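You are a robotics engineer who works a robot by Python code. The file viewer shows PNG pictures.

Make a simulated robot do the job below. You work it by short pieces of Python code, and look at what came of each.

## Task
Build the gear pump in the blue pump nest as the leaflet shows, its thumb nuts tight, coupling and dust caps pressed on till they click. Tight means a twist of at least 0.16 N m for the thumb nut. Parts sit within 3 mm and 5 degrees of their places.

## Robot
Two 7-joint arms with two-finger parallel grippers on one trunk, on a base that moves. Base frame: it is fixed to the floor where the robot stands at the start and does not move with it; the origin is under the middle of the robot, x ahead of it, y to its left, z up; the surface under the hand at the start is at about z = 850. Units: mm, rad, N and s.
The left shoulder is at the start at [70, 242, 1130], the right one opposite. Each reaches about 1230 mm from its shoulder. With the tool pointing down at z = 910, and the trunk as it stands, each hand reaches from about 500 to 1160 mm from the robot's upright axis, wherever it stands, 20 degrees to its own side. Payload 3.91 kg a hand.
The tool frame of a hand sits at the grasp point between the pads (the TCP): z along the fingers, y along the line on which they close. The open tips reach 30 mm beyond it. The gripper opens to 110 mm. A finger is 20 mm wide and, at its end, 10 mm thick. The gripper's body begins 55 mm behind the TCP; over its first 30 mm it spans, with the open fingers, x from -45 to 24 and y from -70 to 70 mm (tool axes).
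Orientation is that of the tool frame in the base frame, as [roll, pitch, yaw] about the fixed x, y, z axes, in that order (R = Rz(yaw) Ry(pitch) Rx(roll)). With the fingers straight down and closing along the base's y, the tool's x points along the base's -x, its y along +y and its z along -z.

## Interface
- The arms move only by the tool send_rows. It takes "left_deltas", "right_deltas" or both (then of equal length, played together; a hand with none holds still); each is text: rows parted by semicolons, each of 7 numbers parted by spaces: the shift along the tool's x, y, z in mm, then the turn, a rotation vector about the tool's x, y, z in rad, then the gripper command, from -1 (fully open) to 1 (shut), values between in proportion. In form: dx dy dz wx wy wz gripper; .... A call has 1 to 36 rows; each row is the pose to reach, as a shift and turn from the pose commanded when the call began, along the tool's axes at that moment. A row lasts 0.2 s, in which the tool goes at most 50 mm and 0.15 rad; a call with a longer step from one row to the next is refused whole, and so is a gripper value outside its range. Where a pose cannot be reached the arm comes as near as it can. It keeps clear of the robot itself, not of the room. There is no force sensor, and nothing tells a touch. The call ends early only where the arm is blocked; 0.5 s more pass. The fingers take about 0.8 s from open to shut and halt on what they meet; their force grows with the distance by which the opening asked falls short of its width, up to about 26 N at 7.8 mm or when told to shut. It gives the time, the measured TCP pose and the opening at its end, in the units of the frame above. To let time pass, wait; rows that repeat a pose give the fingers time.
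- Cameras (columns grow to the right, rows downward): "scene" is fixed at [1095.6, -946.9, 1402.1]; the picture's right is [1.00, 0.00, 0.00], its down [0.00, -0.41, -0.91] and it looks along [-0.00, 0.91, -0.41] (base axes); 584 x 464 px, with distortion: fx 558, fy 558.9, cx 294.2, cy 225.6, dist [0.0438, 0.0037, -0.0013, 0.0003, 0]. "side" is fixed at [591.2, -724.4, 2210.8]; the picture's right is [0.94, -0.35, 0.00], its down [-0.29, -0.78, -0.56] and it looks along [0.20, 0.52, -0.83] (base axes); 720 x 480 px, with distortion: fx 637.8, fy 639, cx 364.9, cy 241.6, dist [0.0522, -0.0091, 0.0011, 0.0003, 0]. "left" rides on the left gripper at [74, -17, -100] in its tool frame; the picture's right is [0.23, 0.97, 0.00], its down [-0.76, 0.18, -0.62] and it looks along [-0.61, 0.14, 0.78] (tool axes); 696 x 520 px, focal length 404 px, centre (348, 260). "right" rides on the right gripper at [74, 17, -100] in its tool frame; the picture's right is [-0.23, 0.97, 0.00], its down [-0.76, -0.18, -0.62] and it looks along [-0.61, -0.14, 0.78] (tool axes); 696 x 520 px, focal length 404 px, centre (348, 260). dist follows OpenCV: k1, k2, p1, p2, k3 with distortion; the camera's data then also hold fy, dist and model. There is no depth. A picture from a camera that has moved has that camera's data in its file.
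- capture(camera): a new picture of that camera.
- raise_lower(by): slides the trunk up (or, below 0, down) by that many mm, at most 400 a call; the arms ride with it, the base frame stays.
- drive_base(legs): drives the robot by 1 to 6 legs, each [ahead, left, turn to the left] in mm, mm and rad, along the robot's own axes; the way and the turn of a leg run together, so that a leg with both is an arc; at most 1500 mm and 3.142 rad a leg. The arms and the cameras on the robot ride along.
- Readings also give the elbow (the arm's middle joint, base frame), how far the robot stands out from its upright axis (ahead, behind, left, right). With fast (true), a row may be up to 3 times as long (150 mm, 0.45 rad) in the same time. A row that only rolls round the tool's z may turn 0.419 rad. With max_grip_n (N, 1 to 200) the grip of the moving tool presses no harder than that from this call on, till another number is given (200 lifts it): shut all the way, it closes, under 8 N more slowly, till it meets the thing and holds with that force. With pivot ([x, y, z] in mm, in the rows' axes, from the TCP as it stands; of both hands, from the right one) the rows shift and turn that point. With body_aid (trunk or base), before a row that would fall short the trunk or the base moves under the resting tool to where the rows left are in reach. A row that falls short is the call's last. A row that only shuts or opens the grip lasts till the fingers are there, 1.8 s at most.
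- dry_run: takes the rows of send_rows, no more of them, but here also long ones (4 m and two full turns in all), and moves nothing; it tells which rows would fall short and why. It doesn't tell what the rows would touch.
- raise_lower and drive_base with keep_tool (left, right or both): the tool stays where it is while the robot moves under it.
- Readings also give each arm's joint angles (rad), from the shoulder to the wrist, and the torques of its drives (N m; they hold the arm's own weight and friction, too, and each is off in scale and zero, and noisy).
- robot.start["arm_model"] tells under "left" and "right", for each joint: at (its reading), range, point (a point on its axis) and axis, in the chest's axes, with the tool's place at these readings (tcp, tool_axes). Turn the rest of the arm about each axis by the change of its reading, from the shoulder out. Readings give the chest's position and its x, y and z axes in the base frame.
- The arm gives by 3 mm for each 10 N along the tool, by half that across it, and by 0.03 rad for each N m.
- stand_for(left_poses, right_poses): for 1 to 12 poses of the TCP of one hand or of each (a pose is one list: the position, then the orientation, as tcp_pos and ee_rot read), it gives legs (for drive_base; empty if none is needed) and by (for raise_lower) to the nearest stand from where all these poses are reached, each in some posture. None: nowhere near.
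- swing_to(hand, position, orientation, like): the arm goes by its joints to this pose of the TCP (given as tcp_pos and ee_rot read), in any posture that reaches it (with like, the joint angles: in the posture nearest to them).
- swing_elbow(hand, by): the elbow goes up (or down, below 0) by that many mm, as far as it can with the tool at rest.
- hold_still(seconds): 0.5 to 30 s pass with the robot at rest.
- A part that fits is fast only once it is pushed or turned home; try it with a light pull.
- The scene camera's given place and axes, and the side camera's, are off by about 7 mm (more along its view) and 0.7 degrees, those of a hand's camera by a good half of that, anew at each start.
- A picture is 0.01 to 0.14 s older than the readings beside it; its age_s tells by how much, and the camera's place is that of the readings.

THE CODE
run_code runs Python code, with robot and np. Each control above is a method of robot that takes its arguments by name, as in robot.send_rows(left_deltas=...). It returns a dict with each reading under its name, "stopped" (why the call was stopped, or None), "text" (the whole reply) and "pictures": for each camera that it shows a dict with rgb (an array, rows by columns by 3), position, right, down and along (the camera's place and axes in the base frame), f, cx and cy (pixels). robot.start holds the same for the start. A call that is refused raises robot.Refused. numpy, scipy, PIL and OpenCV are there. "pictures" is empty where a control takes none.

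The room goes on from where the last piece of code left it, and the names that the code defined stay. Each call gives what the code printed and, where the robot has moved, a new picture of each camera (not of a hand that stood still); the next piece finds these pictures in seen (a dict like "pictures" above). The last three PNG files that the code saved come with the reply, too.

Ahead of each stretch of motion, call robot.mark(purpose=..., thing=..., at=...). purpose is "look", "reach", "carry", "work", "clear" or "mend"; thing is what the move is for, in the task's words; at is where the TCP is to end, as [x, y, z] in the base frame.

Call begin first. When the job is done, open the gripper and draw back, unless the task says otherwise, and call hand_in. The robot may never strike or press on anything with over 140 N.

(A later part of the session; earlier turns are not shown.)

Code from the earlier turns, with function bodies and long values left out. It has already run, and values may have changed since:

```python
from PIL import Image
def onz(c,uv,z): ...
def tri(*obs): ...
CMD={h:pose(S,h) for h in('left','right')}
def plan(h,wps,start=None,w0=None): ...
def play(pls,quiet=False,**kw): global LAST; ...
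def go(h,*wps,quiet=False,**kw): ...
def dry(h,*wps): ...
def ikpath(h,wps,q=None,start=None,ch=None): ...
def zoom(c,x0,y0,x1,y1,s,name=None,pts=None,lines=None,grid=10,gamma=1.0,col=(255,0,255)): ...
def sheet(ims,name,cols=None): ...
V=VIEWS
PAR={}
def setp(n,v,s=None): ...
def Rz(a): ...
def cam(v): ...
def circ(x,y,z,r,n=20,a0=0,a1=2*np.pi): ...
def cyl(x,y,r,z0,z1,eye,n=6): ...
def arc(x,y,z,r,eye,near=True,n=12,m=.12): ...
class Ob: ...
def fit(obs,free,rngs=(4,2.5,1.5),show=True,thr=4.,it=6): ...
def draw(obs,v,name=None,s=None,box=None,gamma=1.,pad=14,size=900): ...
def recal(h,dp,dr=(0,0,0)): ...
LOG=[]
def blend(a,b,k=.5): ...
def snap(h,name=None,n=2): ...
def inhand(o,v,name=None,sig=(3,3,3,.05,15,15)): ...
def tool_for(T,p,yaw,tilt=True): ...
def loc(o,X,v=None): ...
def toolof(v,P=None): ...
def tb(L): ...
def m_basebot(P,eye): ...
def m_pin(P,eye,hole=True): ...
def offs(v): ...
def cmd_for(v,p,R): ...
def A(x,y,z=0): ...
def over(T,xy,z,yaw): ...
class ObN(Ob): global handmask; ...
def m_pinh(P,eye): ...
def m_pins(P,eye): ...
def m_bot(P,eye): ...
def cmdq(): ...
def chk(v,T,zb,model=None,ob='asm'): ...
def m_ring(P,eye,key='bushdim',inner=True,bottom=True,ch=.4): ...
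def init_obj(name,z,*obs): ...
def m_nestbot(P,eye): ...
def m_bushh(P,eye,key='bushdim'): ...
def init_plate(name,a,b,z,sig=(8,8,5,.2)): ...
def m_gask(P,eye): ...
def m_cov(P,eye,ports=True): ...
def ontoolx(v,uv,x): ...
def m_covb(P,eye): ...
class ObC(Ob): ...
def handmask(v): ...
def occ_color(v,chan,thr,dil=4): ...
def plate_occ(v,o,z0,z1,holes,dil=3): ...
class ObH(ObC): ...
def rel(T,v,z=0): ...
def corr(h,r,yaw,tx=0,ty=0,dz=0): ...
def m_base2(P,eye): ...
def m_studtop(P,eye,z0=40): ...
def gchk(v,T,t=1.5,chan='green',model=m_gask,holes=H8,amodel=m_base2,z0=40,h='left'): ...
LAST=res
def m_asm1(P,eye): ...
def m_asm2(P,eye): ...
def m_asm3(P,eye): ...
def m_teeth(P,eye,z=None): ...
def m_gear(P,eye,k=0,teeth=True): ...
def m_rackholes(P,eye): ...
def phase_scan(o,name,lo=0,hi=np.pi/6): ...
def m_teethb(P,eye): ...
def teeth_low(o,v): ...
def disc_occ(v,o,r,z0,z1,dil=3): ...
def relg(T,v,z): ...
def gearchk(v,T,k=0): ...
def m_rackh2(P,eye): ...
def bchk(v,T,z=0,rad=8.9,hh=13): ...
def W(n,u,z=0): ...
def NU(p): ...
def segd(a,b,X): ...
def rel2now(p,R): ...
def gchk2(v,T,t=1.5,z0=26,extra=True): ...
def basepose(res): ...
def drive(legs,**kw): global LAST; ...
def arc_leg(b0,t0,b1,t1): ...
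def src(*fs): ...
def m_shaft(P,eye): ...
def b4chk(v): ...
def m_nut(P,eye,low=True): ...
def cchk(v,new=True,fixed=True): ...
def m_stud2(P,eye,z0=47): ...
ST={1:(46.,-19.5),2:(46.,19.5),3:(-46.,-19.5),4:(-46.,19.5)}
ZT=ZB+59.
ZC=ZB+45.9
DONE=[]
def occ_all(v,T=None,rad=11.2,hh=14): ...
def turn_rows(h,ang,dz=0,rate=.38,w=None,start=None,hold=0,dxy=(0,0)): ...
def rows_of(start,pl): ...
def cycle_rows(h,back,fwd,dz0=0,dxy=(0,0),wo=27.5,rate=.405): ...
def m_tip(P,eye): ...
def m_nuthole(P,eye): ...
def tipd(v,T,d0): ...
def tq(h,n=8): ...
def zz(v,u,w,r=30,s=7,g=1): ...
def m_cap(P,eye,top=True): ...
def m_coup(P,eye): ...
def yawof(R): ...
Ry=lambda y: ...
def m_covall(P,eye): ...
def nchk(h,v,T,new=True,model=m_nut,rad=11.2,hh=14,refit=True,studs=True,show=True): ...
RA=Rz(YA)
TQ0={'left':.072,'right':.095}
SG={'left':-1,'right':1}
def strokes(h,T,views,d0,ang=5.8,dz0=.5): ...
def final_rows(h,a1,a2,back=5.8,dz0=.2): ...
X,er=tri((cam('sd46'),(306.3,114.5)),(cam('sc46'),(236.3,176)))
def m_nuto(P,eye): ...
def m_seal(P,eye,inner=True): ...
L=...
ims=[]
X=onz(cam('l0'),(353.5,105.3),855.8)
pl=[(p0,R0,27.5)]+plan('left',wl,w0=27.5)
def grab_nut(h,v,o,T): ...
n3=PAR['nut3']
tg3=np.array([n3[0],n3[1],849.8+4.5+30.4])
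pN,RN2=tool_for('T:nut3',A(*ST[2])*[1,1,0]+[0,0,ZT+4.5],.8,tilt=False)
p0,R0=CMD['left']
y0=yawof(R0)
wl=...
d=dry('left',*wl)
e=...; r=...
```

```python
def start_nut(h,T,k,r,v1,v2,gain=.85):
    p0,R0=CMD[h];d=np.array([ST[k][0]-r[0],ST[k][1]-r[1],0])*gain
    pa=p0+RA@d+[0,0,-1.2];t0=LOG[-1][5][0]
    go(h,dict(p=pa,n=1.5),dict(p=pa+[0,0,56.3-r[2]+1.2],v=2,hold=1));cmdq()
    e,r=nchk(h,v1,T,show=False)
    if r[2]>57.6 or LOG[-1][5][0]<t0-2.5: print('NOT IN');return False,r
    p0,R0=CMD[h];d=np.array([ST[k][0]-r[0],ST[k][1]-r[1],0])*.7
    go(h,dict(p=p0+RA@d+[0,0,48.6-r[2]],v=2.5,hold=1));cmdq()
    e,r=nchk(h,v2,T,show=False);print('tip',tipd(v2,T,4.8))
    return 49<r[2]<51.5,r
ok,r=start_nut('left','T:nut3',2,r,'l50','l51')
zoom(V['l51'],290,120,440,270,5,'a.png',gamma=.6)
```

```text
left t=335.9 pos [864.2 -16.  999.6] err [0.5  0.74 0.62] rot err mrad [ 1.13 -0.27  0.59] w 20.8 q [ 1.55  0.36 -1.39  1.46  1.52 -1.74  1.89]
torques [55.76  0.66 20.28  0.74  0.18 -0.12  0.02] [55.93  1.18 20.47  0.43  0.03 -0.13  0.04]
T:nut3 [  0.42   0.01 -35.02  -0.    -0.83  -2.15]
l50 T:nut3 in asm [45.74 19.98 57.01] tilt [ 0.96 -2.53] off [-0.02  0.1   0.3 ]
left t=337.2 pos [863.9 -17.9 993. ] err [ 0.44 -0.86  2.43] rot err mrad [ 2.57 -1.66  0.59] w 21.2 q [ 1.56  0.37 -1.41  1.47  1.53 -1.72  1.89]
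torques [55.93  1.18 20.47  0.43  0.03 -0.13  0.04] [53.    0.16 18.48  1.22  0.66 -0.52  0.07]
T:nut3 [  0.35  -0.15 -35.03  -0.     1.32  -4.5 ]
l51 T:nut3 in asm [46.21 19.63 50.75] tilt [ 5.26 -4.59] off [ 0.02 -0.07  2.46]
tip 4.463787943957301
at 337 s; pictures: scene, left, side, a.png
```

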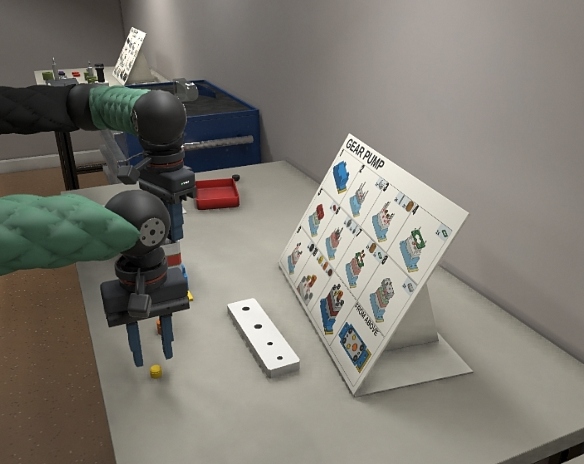

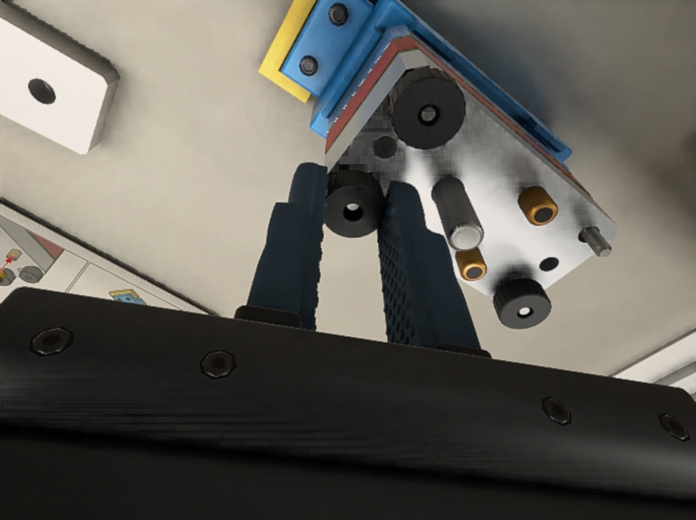

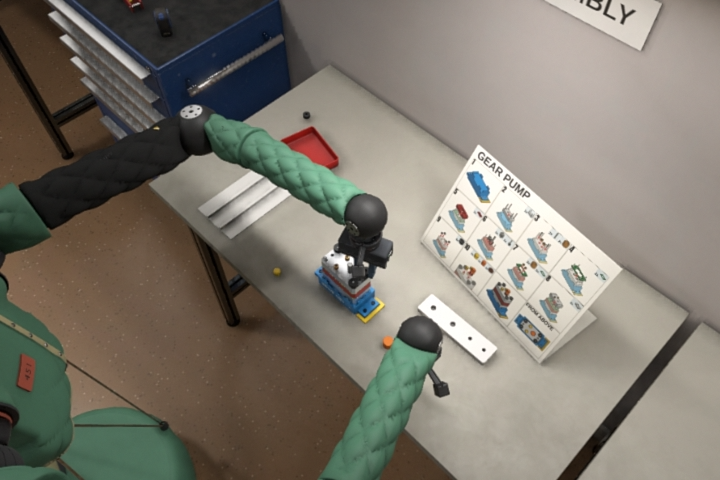

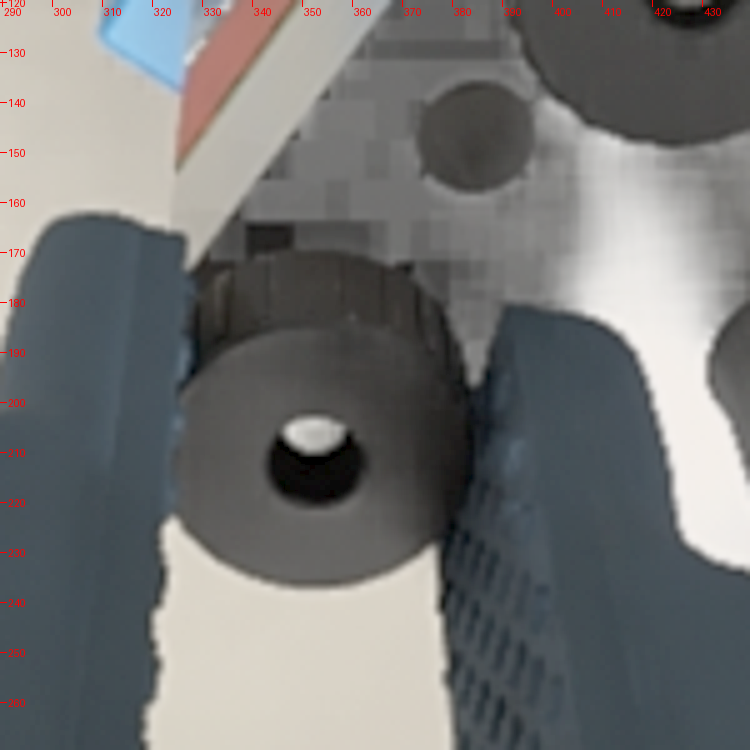

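```python
def cycle_rows(h,back,fwd,dz0=0,dxy=(0,0),wo=26.7,rate=.405):
    p0,R0=CMD[h]
    pl=[(p0,R0,wo)]
    pl+=turn_rows(h,-back,dz0,rate,w=wo,start=(p0,R0),dxy=dxy)
    p1,R1=pl[-1][:2]
    pl+=[(p1,R1,wo),(p1,R1,0.)]
    if fwd: pl+=turn_rows(h,fwd,-fwd/2/np.pi,rate,w=0.,start=(p1,R1))
    return pl
p0=CMD['left'][0]
robot.mark(purpose="work",thing="thumb nut",at=[float(p0[0]),float(p0[1]),float(ZC+35)])
pl=turn_rows('left',4.8,-.2,.405)
d=robot.dry_run(left_deltas=rows_of(CMD['left'],pl));print(d['text'])
d2=robot.dry_run(left_deltas=rows_of(CMD['left'],turn_rows('left',-1.0,0,.405)));print(d2['text'])
if 'short' not in d['text']+d2['text']:
    res=play({'left':pl});cmdq()
    e,r=nchk('left','l52','T:nut3',show=False);d0=tipd('l52','T:nut3',3.8);print('tip',d0)
    if r[2]<50.4:
        d0,t7=strokes('left','T:nut3',['l53','l54','l55'],d0,dz0=1.4)
ims=[zoom(V[v],333,195,373,225,10,grid=5,gamma=.6) for v in('l51','l52','l53','l54','l55') if v in V];sheet(ims,'b.png',3)
```

```text
every row is in reach
every row is in reach
left t=340.4 pos [863.6 -17.  992.9] err [0.14 0.04 2.53] rot err mrad [-1.99 -3.82 -1.59] w 21.2 q [ 1.57  0.37 -1.43  1.47  1.54 -1.7  -2.91]
torques [53.    0.16 18.48  1.22  0.66 -0.52  0.07] [51.5   1.05 18.03  1.48  0.59 -0.66  0.13]
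T:nut3 [  0.38   0.08 -34.99  -0.    -0.97  -3.38]
l52 T:nut3 in asm [46.19 19.31 49.86] tilt [ 2.11 -1.15] off [ 0.31 -0.14  1.72]
tip 4.009942629539889
left t=348.6 pos [864.  -17.1 989.7] err [ 0.54 -0.06 -1.15] rot err mrad [0.37 1.1  0.41] w 19.4 q [ 1.57  0.37 -1.43  1.47  1.54 -1.7  -2.91]
T:nut3 [  0.19   0.01 -35.08  -0.    -0.3   -4.64]
l53 T:nut3 in asm [45.85 19.23 48.54] tilt [5.36 1.77] off [0.02 0.19 0.01]
tip 3.17 twist -0.03 [54.92  0.78 20.67  1.7   0.96 -0.46  0.1 ]
left t=357.2 pos [864.6 -17.4 990.8] err [ 1.14 -0.36  0.88] rot err mrad [ 0.63 -6.85  0.42] w 19.3 q [ 1.57  0.37 -1.44  1.47  1.54 -1.7  -2.91]
T:nut3 [  0.71  -0.02 -34.83  -0.    -0.83  -0.65]
l54 T:nut3 in asm [46.43 19.63 48.74] tilt [-0.28 -3.74] off [ 0.78 -0.59  0.89]
tip 2.16 twist -0.14 [52.77  0.95 18.75  2.22  1.22 -1.42  0.21]
left t=365.3 pos [863.4 -17.  988.3] err [-0.06  0.04 -0.7 ] rot err mrad [ 0.94 -2.62 -1.59] w 20.8 q [ 1.57  0.37 -1.44  1.47  1.54 -1.7  -2.91]
T:nut3 [  0.32   0.08 -35.04  -0.    -1.72  -0.63]
l55 T:nut3 in asm [45.75 19.26 46.84] tilt [ 1.19 -2.84] off [0.06 0.23 0.13]
tip 1.25 twist 0.00 [55.72 -1.63 20.33  1.7   0.84 -0.41  0.07]
at 365 s; pictures: scene, left, side, b.png
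```

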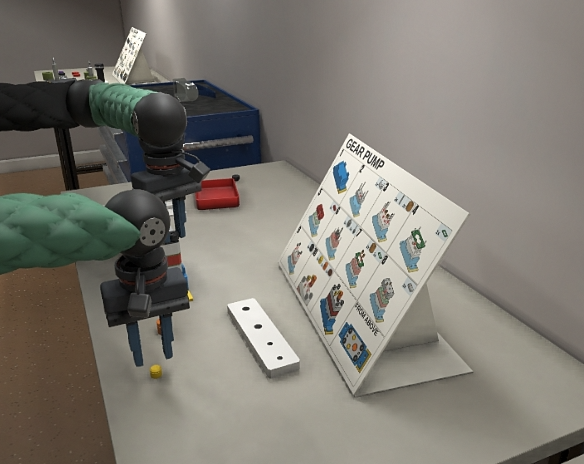

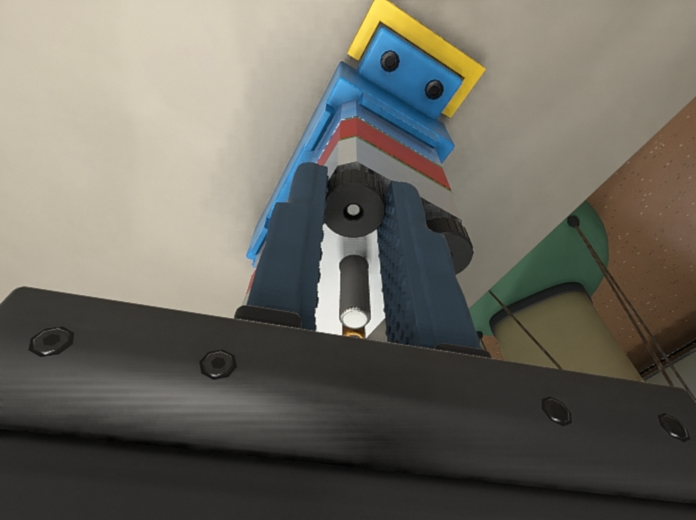

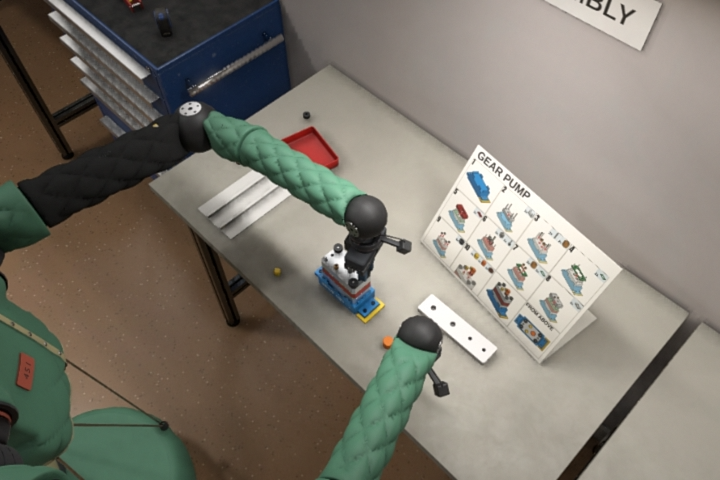

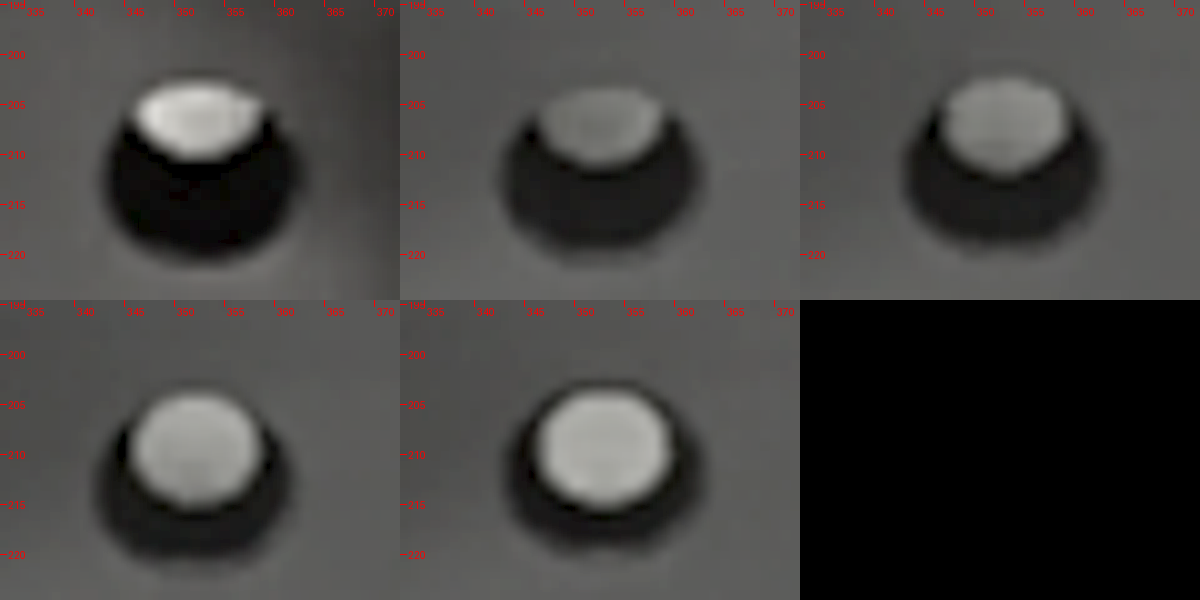

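```python
def finish_nut(h,T,v1,v2,a1=3.4,a2=1.75):
    pl=final_rows(h,a1,a2,dz0=.1)
    if len(pl)<=36: play({h:pl})
    else: play({h:pl[:18]},quiet=True);play({h:pl[18:]})
    t7=SG[h]*(LOG[-1][5][6]-TQ0[h]);nchk(h,v1,T,show=False);print('tip %.2f twist %.2f'%(tipd(v1,T,.6),t7))
    play({h:turn_rows(h,.65,0,.2)})
    t7=SG[h]*(LOG[-1][5][6]-TQ0[h]);nchk(h,v2,T,show=False);print('tip %.2f twist %.2f'%(tipd(v2,T,.6),t7))
    ims=[zoom(V[v],310,160,400,245,7,grid=10,gamma=.55) for v in(v1,v2)];sheet(ims,'b.png',2)
finish_nut('left','T:nut3','l56','l57')
```

```text
left t=373.5 pos [863.1 -17.  988.2] err [-0.36  0.04 -0.36] rot err mrad [5.11 1.99 3.4 ] w 19.6 q [ 1.57  0.37 -1.44  1.47  1.54 -1.7  -2.25]
T:nut3 [ -0.21   0.07 -35.29  -0.    -1.25  -4.84]
l56 T:nut3 in asm [46.13 18.92 46.3 ] tilt [7.18 3.44] off [-0.46 -0.03  0.28]
tip 0.62 twist 0.06
left t=374.8 pos [863.6 -16.9 988.2] err [ 0.14  0.14 -0.36] rot err mrad [3.39 3.73 5.41] w 20.8 q [ 1.57  0.37 -1.44  1.46  1.55 -1.7  -2.9 ]
T:nut3 [  0.06   0.13 -35.16  -0.    -1.98  -2.51]
l57 T:nut3 in asm [45.95 19.13 46.76] tilt [ 5.55 -0.03] off [0.01 0.17 0.61]
tip 0.57 twist -0.09
at 375 s; pictures: scene, side, b.png
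```

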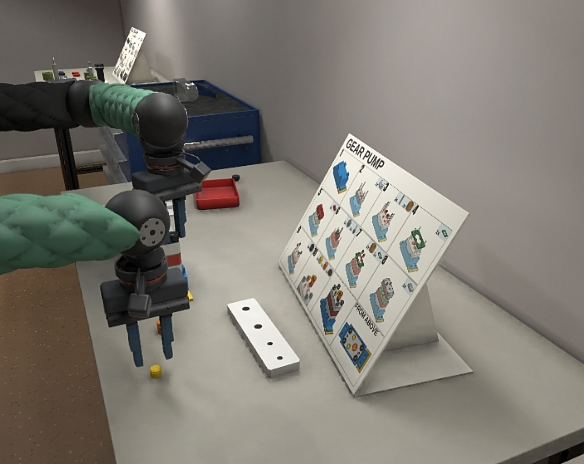

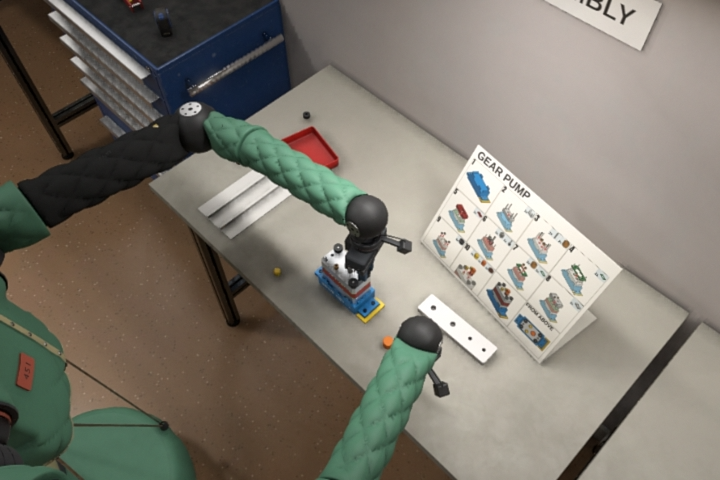

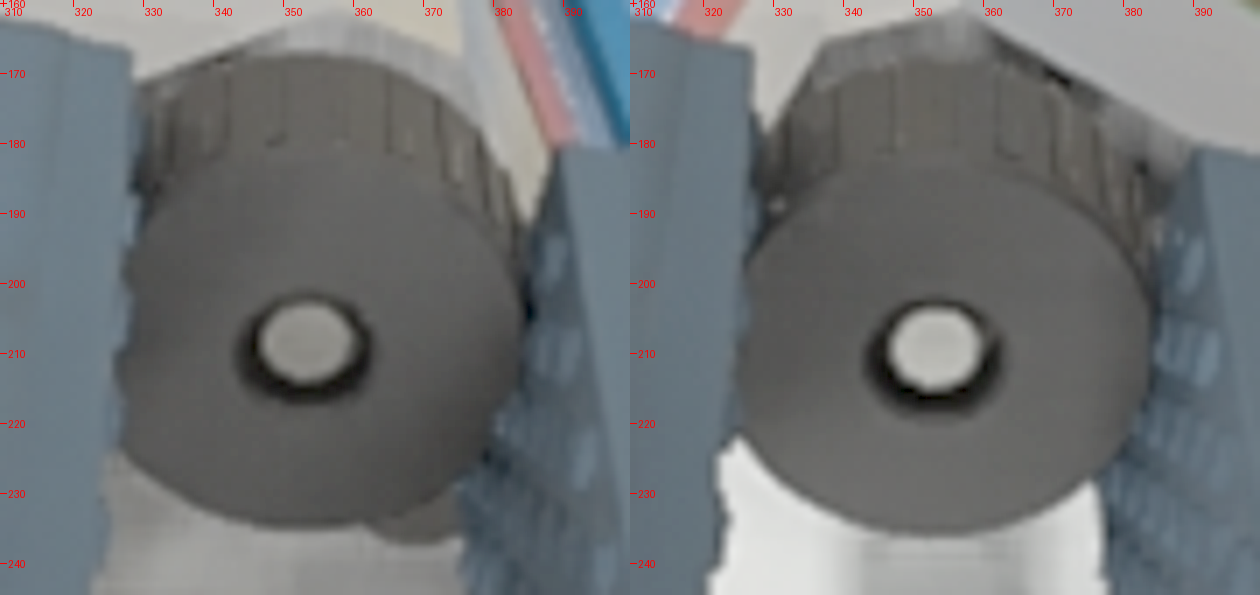

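```python
p0,R0=CMD['left']
res=play({'left':[(p0,R0@Rz(a),0.) for a in(.008,.016,.024)]})
print('twist %.2f'%(SG['left']*(LOG[-1][5][6]-TQ0['left'])),LOG[-1][5])
snap('left','l58',3)
ims=[zoom(V[v],310,160,400,245,7,grid=10,gamma=.55) for v in('l57','l58')];sheet(ims,'b.png',2)
```

```text
left t=375.6 pos [863.2 -16.8 988.2] err [-0.26  0.24 -0.36] rot err mrad [ 2.78 -4.95  1.41] w 20.3 q [ 1.57  0.37 -1.44  1.47  1.54 -1.7  -2.93]
twist -0.12 [56.58  0.39 21.13  1.95  0.58 -0.55  0.19]
at 376 s; pictures: scene, side, b.png
```

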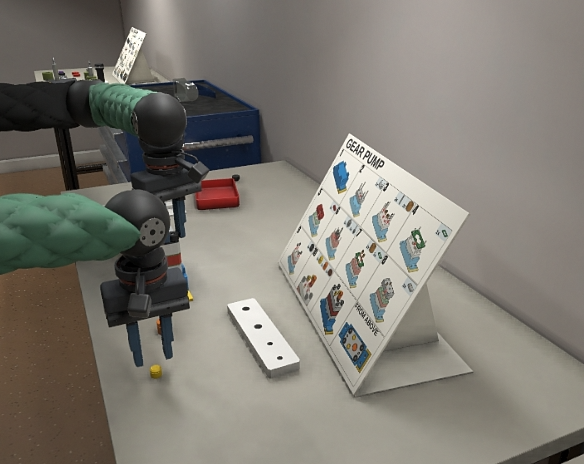

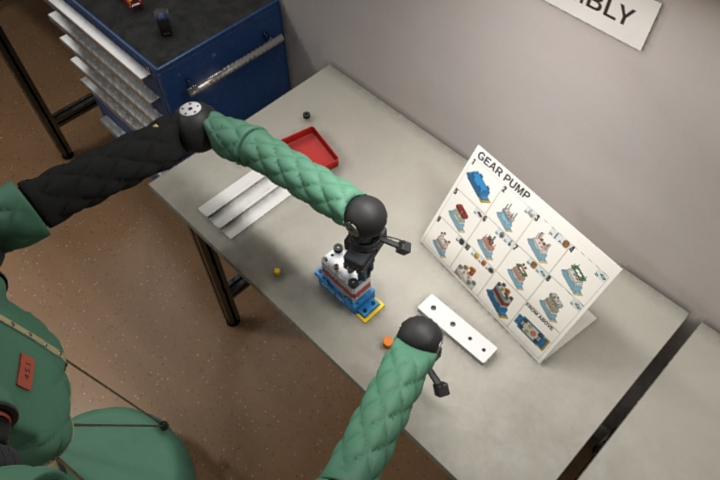

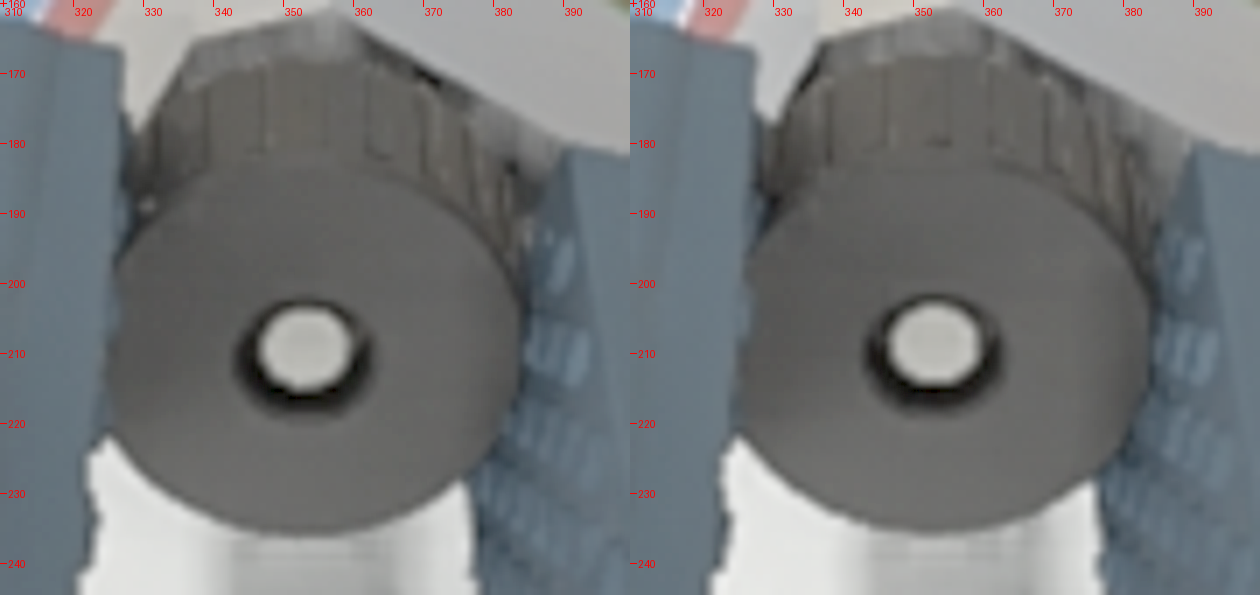

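```python
DONE.append((46,19.5,11.2,46,60.5))
print([onz(cam('sd46'),uv,870).round() for uv in((281,141),(313,127),(339,162),(307,177))])
n4=PAR['nut4'];tg4n=np.array([n4[0],n4[1],849.8+4.5+30.4])
p0,R0=CMD['left'];y0=yawof(R0)-2*np.pi;print(y0)
wl=[dict(p=p0+[0,0,16],v=14),dict(p=p0+[10,8,34],R=Ry(y0+.16),v=22,a=.145),dict(p=p0+[36,130,34],R=Ry(y0+.72),v=36,a=.145),dict(p=tg4n+[0,-40,80],R=Ry(y0+2.5),w=38,v=40,a=.145),dict(p=tg4n+[0,0,28],R=Ry(y0+2.9),v=24,a=.145,hold=2)]
pl=[(p0,R0,26.7)]+plan('left',wl,w0=26.7);print(len(pl),ikpath('left',wl))
d=robot.dry_run(left_deltas=rows_of(CMD['left'],pl));print(d['text'])
if 'short' not in d['text']:
    robot.mark(purpose="reach",thing="thumb nut",at=[float(x) for x in tg4n])
    res=play({'left':pl})
    snap('left','l59',3)
    e=[Ob('l59','nut4',m_nut)];setp('nut4',PAR['nut4'].copy(),[3,3,1e-6,1e-6]);fit(e,['nut4'],rngs=(10,5,2,1.5));draw(e,'l59','a.png',gamma=.6,size=450);print(offs('l59')[0])
```

```text
[array([815., 523., 870.]), array([916., 542., 870.]), array([942., 392., 870.]), array([843., 372., 870.])]
-4.024
26 [ 1.46  0.95 -1.42  1.14  1.49 -1.6  -0.94]
every row is in reach
left t=382.2 pos [914.9 604.3 910.3] err [-0.25 -1.01 -2.4 ] rot err mrad [ 2.06  4.97 -1.59] w 37.4 q [ 1.46  0.96 -1.4   1.18  1.48 -1.62 -0.92]
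nut4 [915.611, 606.617, 849.8, 0.0] +- [0.07, 0.07, 0.0, 0.0]
l59/nut4 n44 0.24
[-0.13 -0.5  -1.2 ]
at 382 s; pictures: scene, left, side, a.png
```

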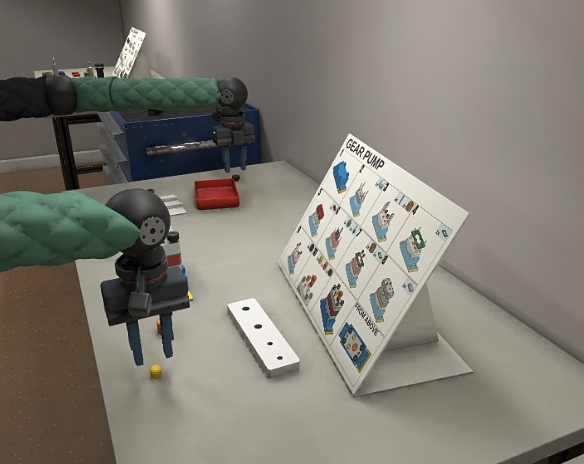

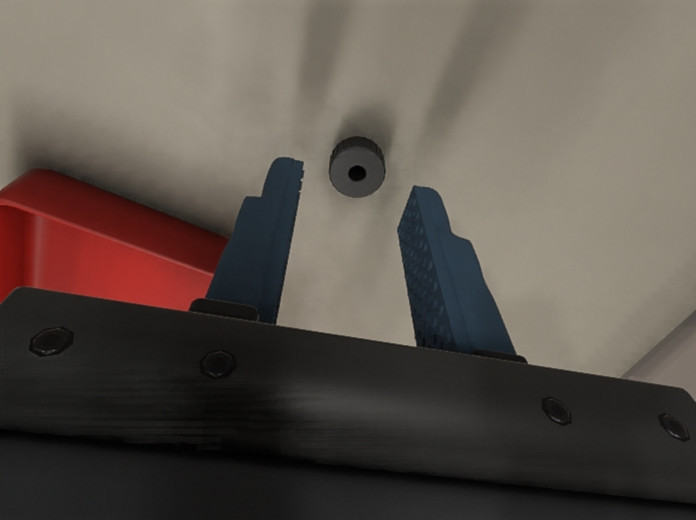

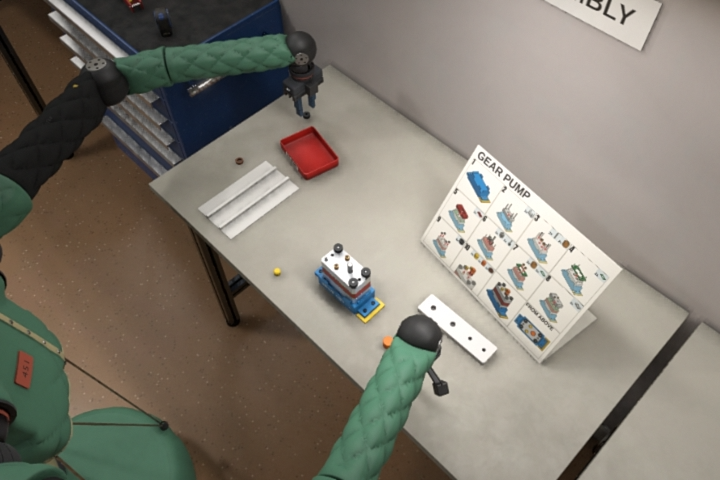

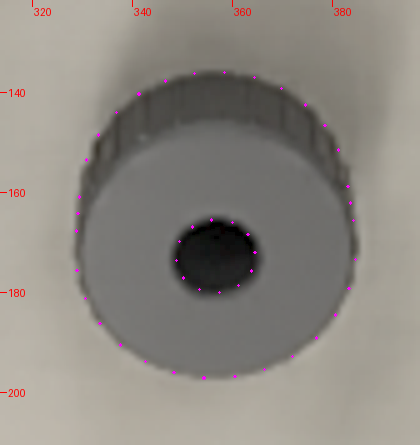

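```python
n4=PAR['nut4'];tg4n=np.array([n4[0],n4[1],849.8+4.5+30.4])
wl=cmd_for('l59',tg4n,CMD['left'][1]);wl.update(v=12,hold=1,R=CMD['left'][1]);wl['p'][2]-=.5
res=go('left',wl)
grab_nut('left','l60','nut4','T:nut4')
pN,RN2=tool_for('T:nut4',A(*ST[3])*[1,1,0]+[0,0,ZT+4.5],1.72,tilt=False)
p0,R0=CMD['left'];y0=yawof(R0)
wl=[dict(p=p0+[0,0,14],v=12),dict(p=p0+[-6,-30,80],R=Ry(y0+.36),v=32,a=.145),dict(p=pN+RA@[-80,45,18],R=Ry(1.3),v=38,a=.145),dict(p=pN+RA@[-10,2,9],R=Ry(1.72),v=26,a=.145),dict(p=pN,v=10,hold=3)]
d=dry('left',*wl);print(ikpath('left',wl))
if 'short' not in d['text'] and 18<LAST['left_grip_width']<23:
    robot.mark(purpose="carry",thing="thumb nut",at=[float(pN[0]),float(pN[1]),float(ZC+35)])
    res=go('left',*wl);cmdq()
    e,r=nchk('left','l61','T:nut4');draw(e,'l61','a.png')
```

```text
left t=383.3 pos [915.5 607.  885.1] err [-0.24 -0.12 -0.3 ] rot err mrad [ 0.65  0.97 -1.59] w 37.4 q [ 1.42  0.96 -1.4   1.18  1.47 -1.58 -0.92]
left t=384.3 pos [915.7 607.  885. ] err [-0.04 -0.12 -0.4 ] rot err mrad [ 0.65  0.97 -1.59] w 21.0 q [ 1.42  0.96 -1.4   1.18  1.47 -1.58 -0.92]
T:nut4 [-0.253, -0.004, -34.888, -0.0, 0.091, -2.759] +- [0.2, 0.14, 0.34, 0.0, 4.94, 4.89]
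l60/T:nut4 n28 0.21
every row is in reach
[ 1.51  0.53 -1.35  1.69  1.54 -1.76  2.87]
left t=390.5 pos [ 791.1   52.6 1006. ] err [-0.17  0.1   0.3 ] rot err mrad [-1.82  5.38  0.59] w 21.0 q [ 1.55  0.54 -1.38  1.72  1.57 -1.75  2.89]
torques [47.33  6.61 18.59  1.46  0.11 -0.2   0.08] [51.63  0.32 20.37  0.06  0.19 -0.16  0.06]
T:nut4 [ -0.19  -0.03 -34.83  -0.    -0.16  -3.57]
v_l61 [0.227, 0.418, 0.489, 0.229, -0.151, -0.052] +- [0.09, 0.12, 0.23, 1.47, 1.44, 1.3]
l61/c1 n62 0.22 | l61/asm n0 0.00
l61 T:nut4 in asm [-46.44 -19.24  64.26] tilt [3.79 1.54] off [0.14 0.47 0.64]
at 391 s; pictures: scene, left, side, a.png
```

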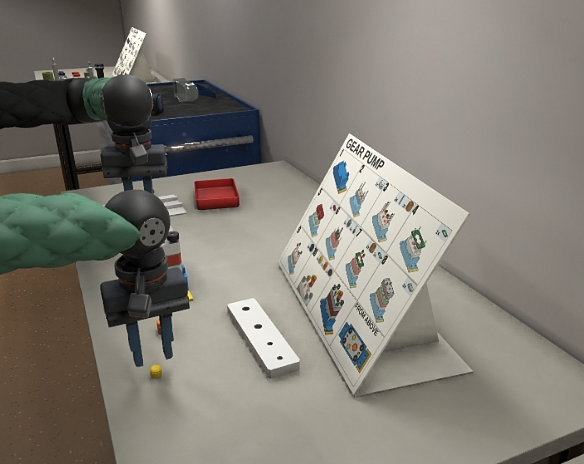

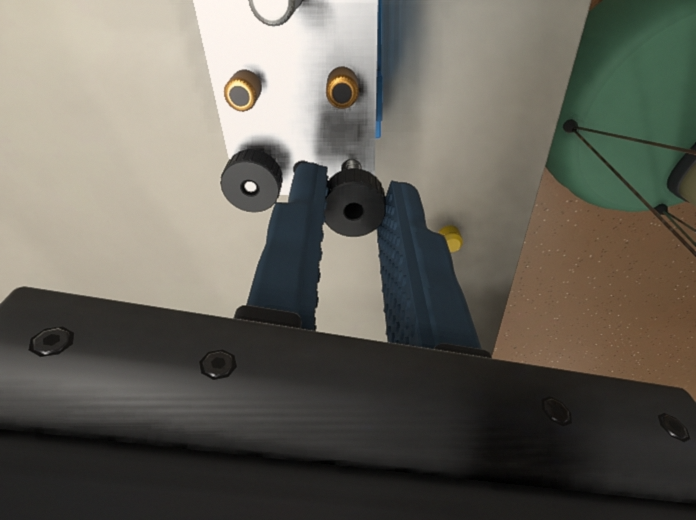

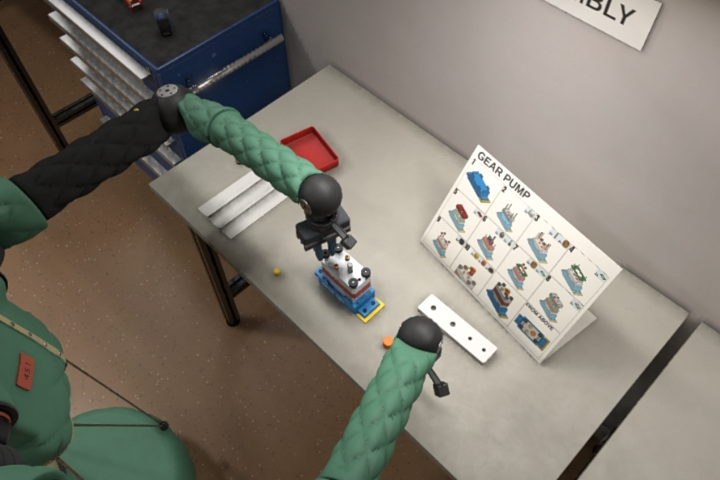

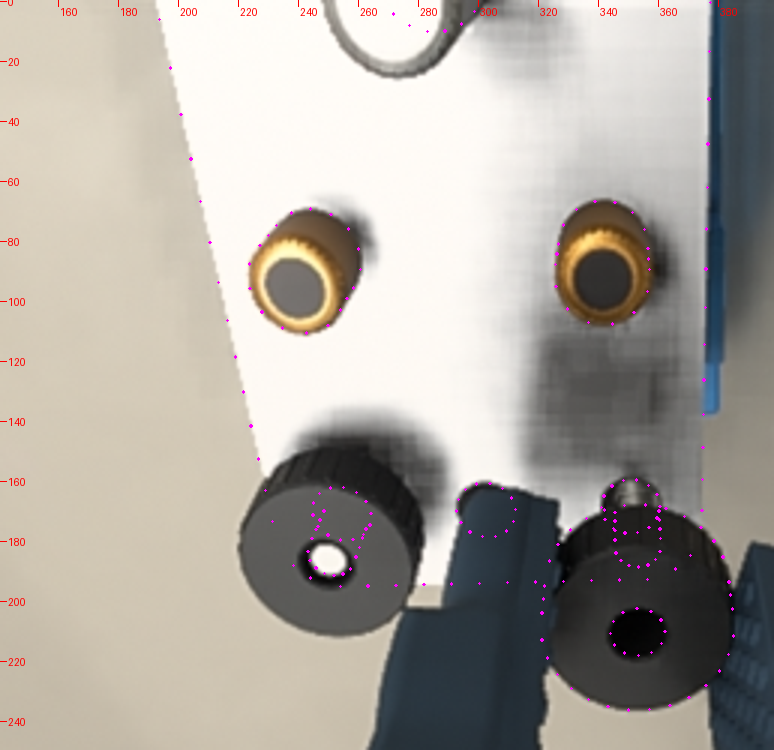

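```python
ok,r=start_nut('left','T:nut4',3,r,'l62','l63')
if ok:
    p0=CMD['left'][0];push=max(0,r[2]-48.6)
    robot.mark(purpose="work",thing="thumb nut",at=[float(p0[0]),float(p0[1]),float(ZC+35)])
    pl=turn_rows('left',5.8,-.4,.405)
    d=robot.dry_run(left_deltas=rows_of(CMD['left'],pl));print(d['text'])
    if 'short' not in d['text']:
        res=play({'left':pl});cmdq()
        e,r=nchk('left','l64','T:nut4',show=False);d0=tipd('l64','T:nut4',3.8);print('tip',d0)
        if r[2]<50.2 and d0<4.4:
            d0,t7=strokes('left','T:nut4',['l65','l66','l67'],d0,dz0=float(np.clip(push-.6,0,1.5)))
ims=[zoom(V[v],333,195,373,225,10,grid=5,gamma=.6) for v in('l63','l64','l65','l66','l67') if v in V];sheet(ims,'b.png',3)
```

```text
left t=392.3 pos [791.7  52.4 998.1] err [0.48 0.34 0.36] rot err mrad [-1.53  3.4   3.59] w 21.0 q [ 1.54  0.54 -1.38  1.72  1.56 -1.74  2.9 ]
torques [51.63  0.32 20.37  0.06  0.19 -0.16  0.06] [51.62  0.5  19.92  0.96  0.7  -0.24  0.05]
T:nut4 [ -0.19  -0.03 -34.83  -0.    -0.1   -3.58]
l62 T:nut4 in asm [-46.49 -19.95  55.63] tilt [3.86 1.08] off [-0.49  0.65 -0.04]
left t=393.5 pos [790.1  53.5 991.8] err [-1.54  1.63  1.08] rot err mrad [-1.38  2.41  0.59] w 21.0 q [ 1.53  0.54 -1.38  1.72  1.55 -1.74  2.89]
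torques [51.62  0.5  19.92  0.96  0.7  -0.24  0.05] [49.14  1.14 19.04 -0.42  0.11 -0.32  0.08]
T:nut4 [ -0.23  -0.   -34.88  -0.    -0.55  -3.28]
l63 T:nut4 in asm [-46.12 -19.49  50.07] tilt [ 2.85 -0.11] off [-0.36  0.74  1.47]
tip 4.765939047477873
every row is in reach
left t=397.1 pos [791.   52.5 991.3] err [-0.64  0.63  0.98] rot err mrad [ 2.29  3.65 -1.59] w 21.0 q [ 1.55  0.55 -1.41  1.72  1.57 -1.72 -2.91]
torques [49.14  1.14 19.04 -0.42  0.11 -0.32  0.08] [47.91  1.1  18.79 -0.18 -0.07  0.1   0.15]
T:nut4 [ -0.23  -0.03 -34.82  -0.     0.34  -3.05]
l64 T:nut4 in asm [-45.98 -19.65  49.61] tilt [4.56 2.43] off [-0.55  0.43  1.36]
tip 3.8436449643275434
left t=405.3 pos [791.2  52.3 991.1] err [-0.44  0.43  0.84] rot err mrad [-0.14  1.88  0.41] w 19.7 q [ 1.55  0.55 -1.41  1.72  1.57 -1.72 -2.91]
T:nut4 [ -0.4   -0.03 -34.97  -0.     0.51  -3.99]
l65 T:nut4 in asm [-45.64 -19.54  49.21] tilt [4.06 2.31] off [-0.45  0.33  1.17]
tip 3.14 twist 0.06 [49.58 -0.04 20.06  1.    0.81 -0.41  0.01]
left t=413.5 pos [791.9  51.4 989.2] err [ 0.26 -0.47 -0.14] rot err mrad [2.07 2.25 0.41] w 20.9 q [ 1.55  0.54 -1.42  1.72  1.57 -1.71 -2.91]
T:nut4 [  0.23   0.13 -34.52  -0.    -1.91   0.04]
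l66 T:nut4 in asm [-45.76 -19.65  48.01] tilt [ 1.89 -1.21] off [-0.09 -0.06  0.43]
tip 2.03 twist -0.03 [51.42 -0.65 19.94 -0.38 -0.09  0.36  0.1 ]
left t=421.7 pos [791.7  51.5 988.7] err [ 0.06 -0.37  0.28] rot err mrad [-0.35  0.48 -0.59] w 20.8 q [ 1.55  0.55 -1.41  1.72  1.57 -1.71 -2.91]
T:nut4 [ -0.12   0.14 -34.71  -0.    -2.13  -0.24]
l67 T:nut4 in asm [-45.72 -19.79  47.12] tilt [ 0.61 -1.48] off [-0.43  0.2   0.66]
tip 1.02 twist -0.07 [50.1   0.74 20.33 -0.69 -0.09 -0.25  0.14]
at 422 s; pictures: scene, left, side, b.png
```

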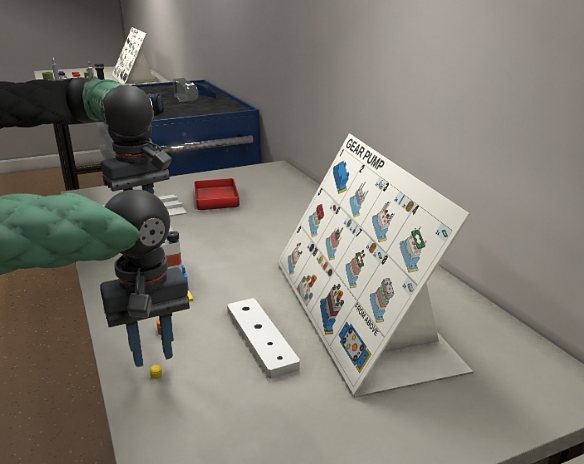

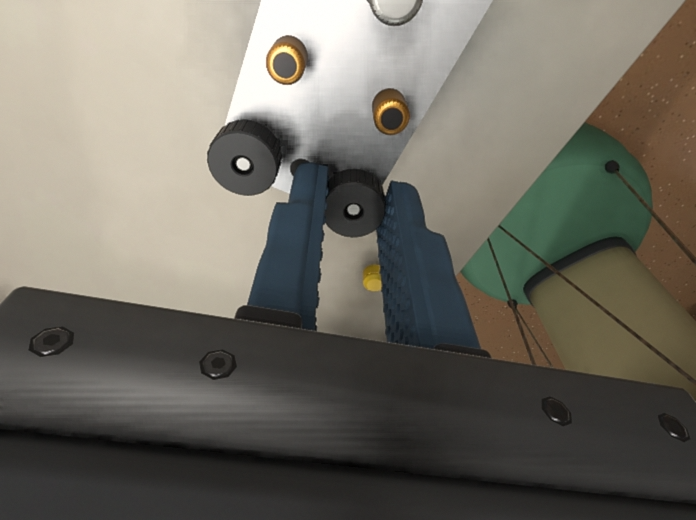

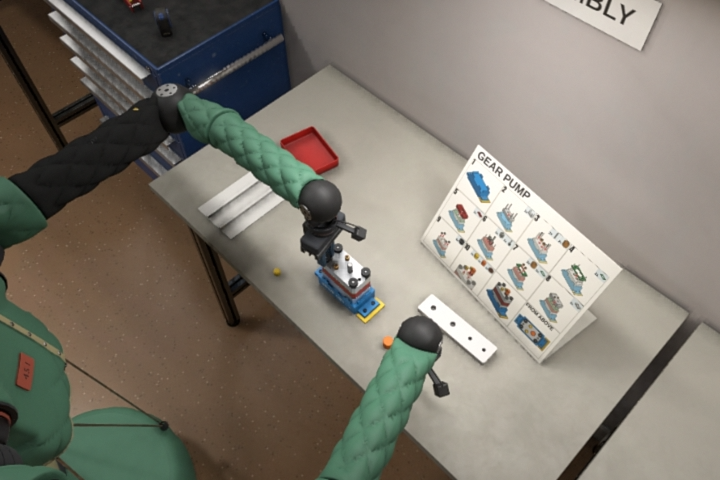

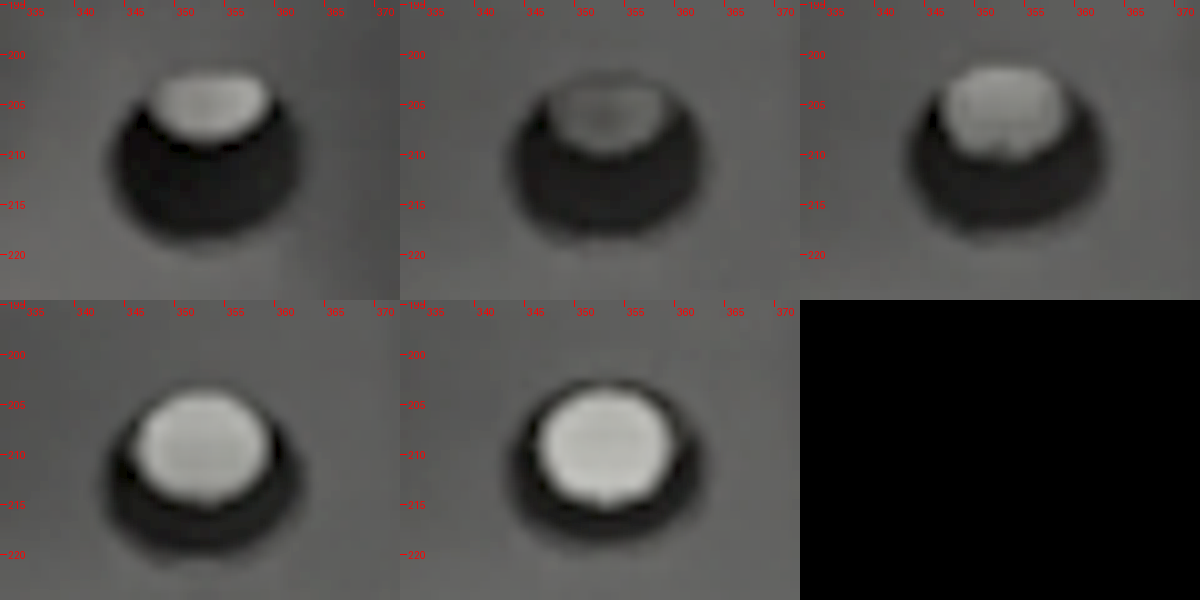

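```python
pl=final_rows('left',2.7,1.2,dz0=.2);print(len(pl))
play({'left':pl});TW=[(0,SG['left']*(LOG[-1][5][6]-TQ0['left']),LAST['left_grip_width'])]
snap('left','l68',3);print('tip',tipd('l68','T:nut4',.6));vs=['l68']
for i in range(7):
    if TW[-1][1]>.21 and i>0: break
    p0,R0=CMD['left']
    play({'left':[(p0,R0@Rz(a),0.) for a in(.05,.09,.11)]},quiet=False)
    TW.append((.11*(i+1),SG['left']*(LOG[-1][5][6]-TQ0['left']),LAST['left_grip_width']))
    vs.append('l68_%d'%i);snap('left',vs[-1],2)
print(np.array(TW))
ims=[zoom(V[v],320,160,390,225,6,grid=10,gamma=.55) for v in vs];sheet(ims,'b.png',3)
```

```text
32
left t=429.3 pos [791.8  51.1 988.7] err [ 0.16 -0.77  0.51] rot err mrad [-0.65 -2.7   8.41] w 20.9 q [ 1.55  0.54 -1.41  1.72  1.56 -1.72 -1.  ]
tip 0.6328159294140531
left t=430.1 pos [792.   51.4 988.7] err [ 0.36 -0.47  0.51] rot err mrad [-1.9   0.87  5.41] w 20.8 q [ 1.54  0.54 -1.41  1.72  1.56 -1.72 -1.11]
left t=430.9 pos [792.2  51.5 988.6] err [ 0.56 -0.37  0.41] rot err mrad [-0.8  4.7  3.4] w 20.2 q [ 1.54  0.54 -1.4   1.72  1.56 -1.72 -1.22]
left t=431.8 pos [792.2  51.4 988.5] err [ 0.56 -0.47  0.31] rot err mrad [2.52 4.33 4.4 ] w 19.8 q [ 1.55  0.54 -1.41  1.72  1.57 -1.72 -1.33]
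left t=432.6 pos [792.7  53.4 988. ] err [ 1.06  1.53 -0.19] rot err mrad [-3.39  2.65 14.41] w 19.7 q [ 1.54  0.55 -1.41  1.72  1.56 -1.72 -1.44]
[[ 0.    0.06 20.9 ]
 [ 0.11 -0.1  20.8 ]
 [ 0.22 -0.06 20.2 ]
 [ 0.33 -0.02 19.8 ]
 [ 0.44  0.3  19.7 ]]
at 433 s; pictures: scene, left, side, b.png
```

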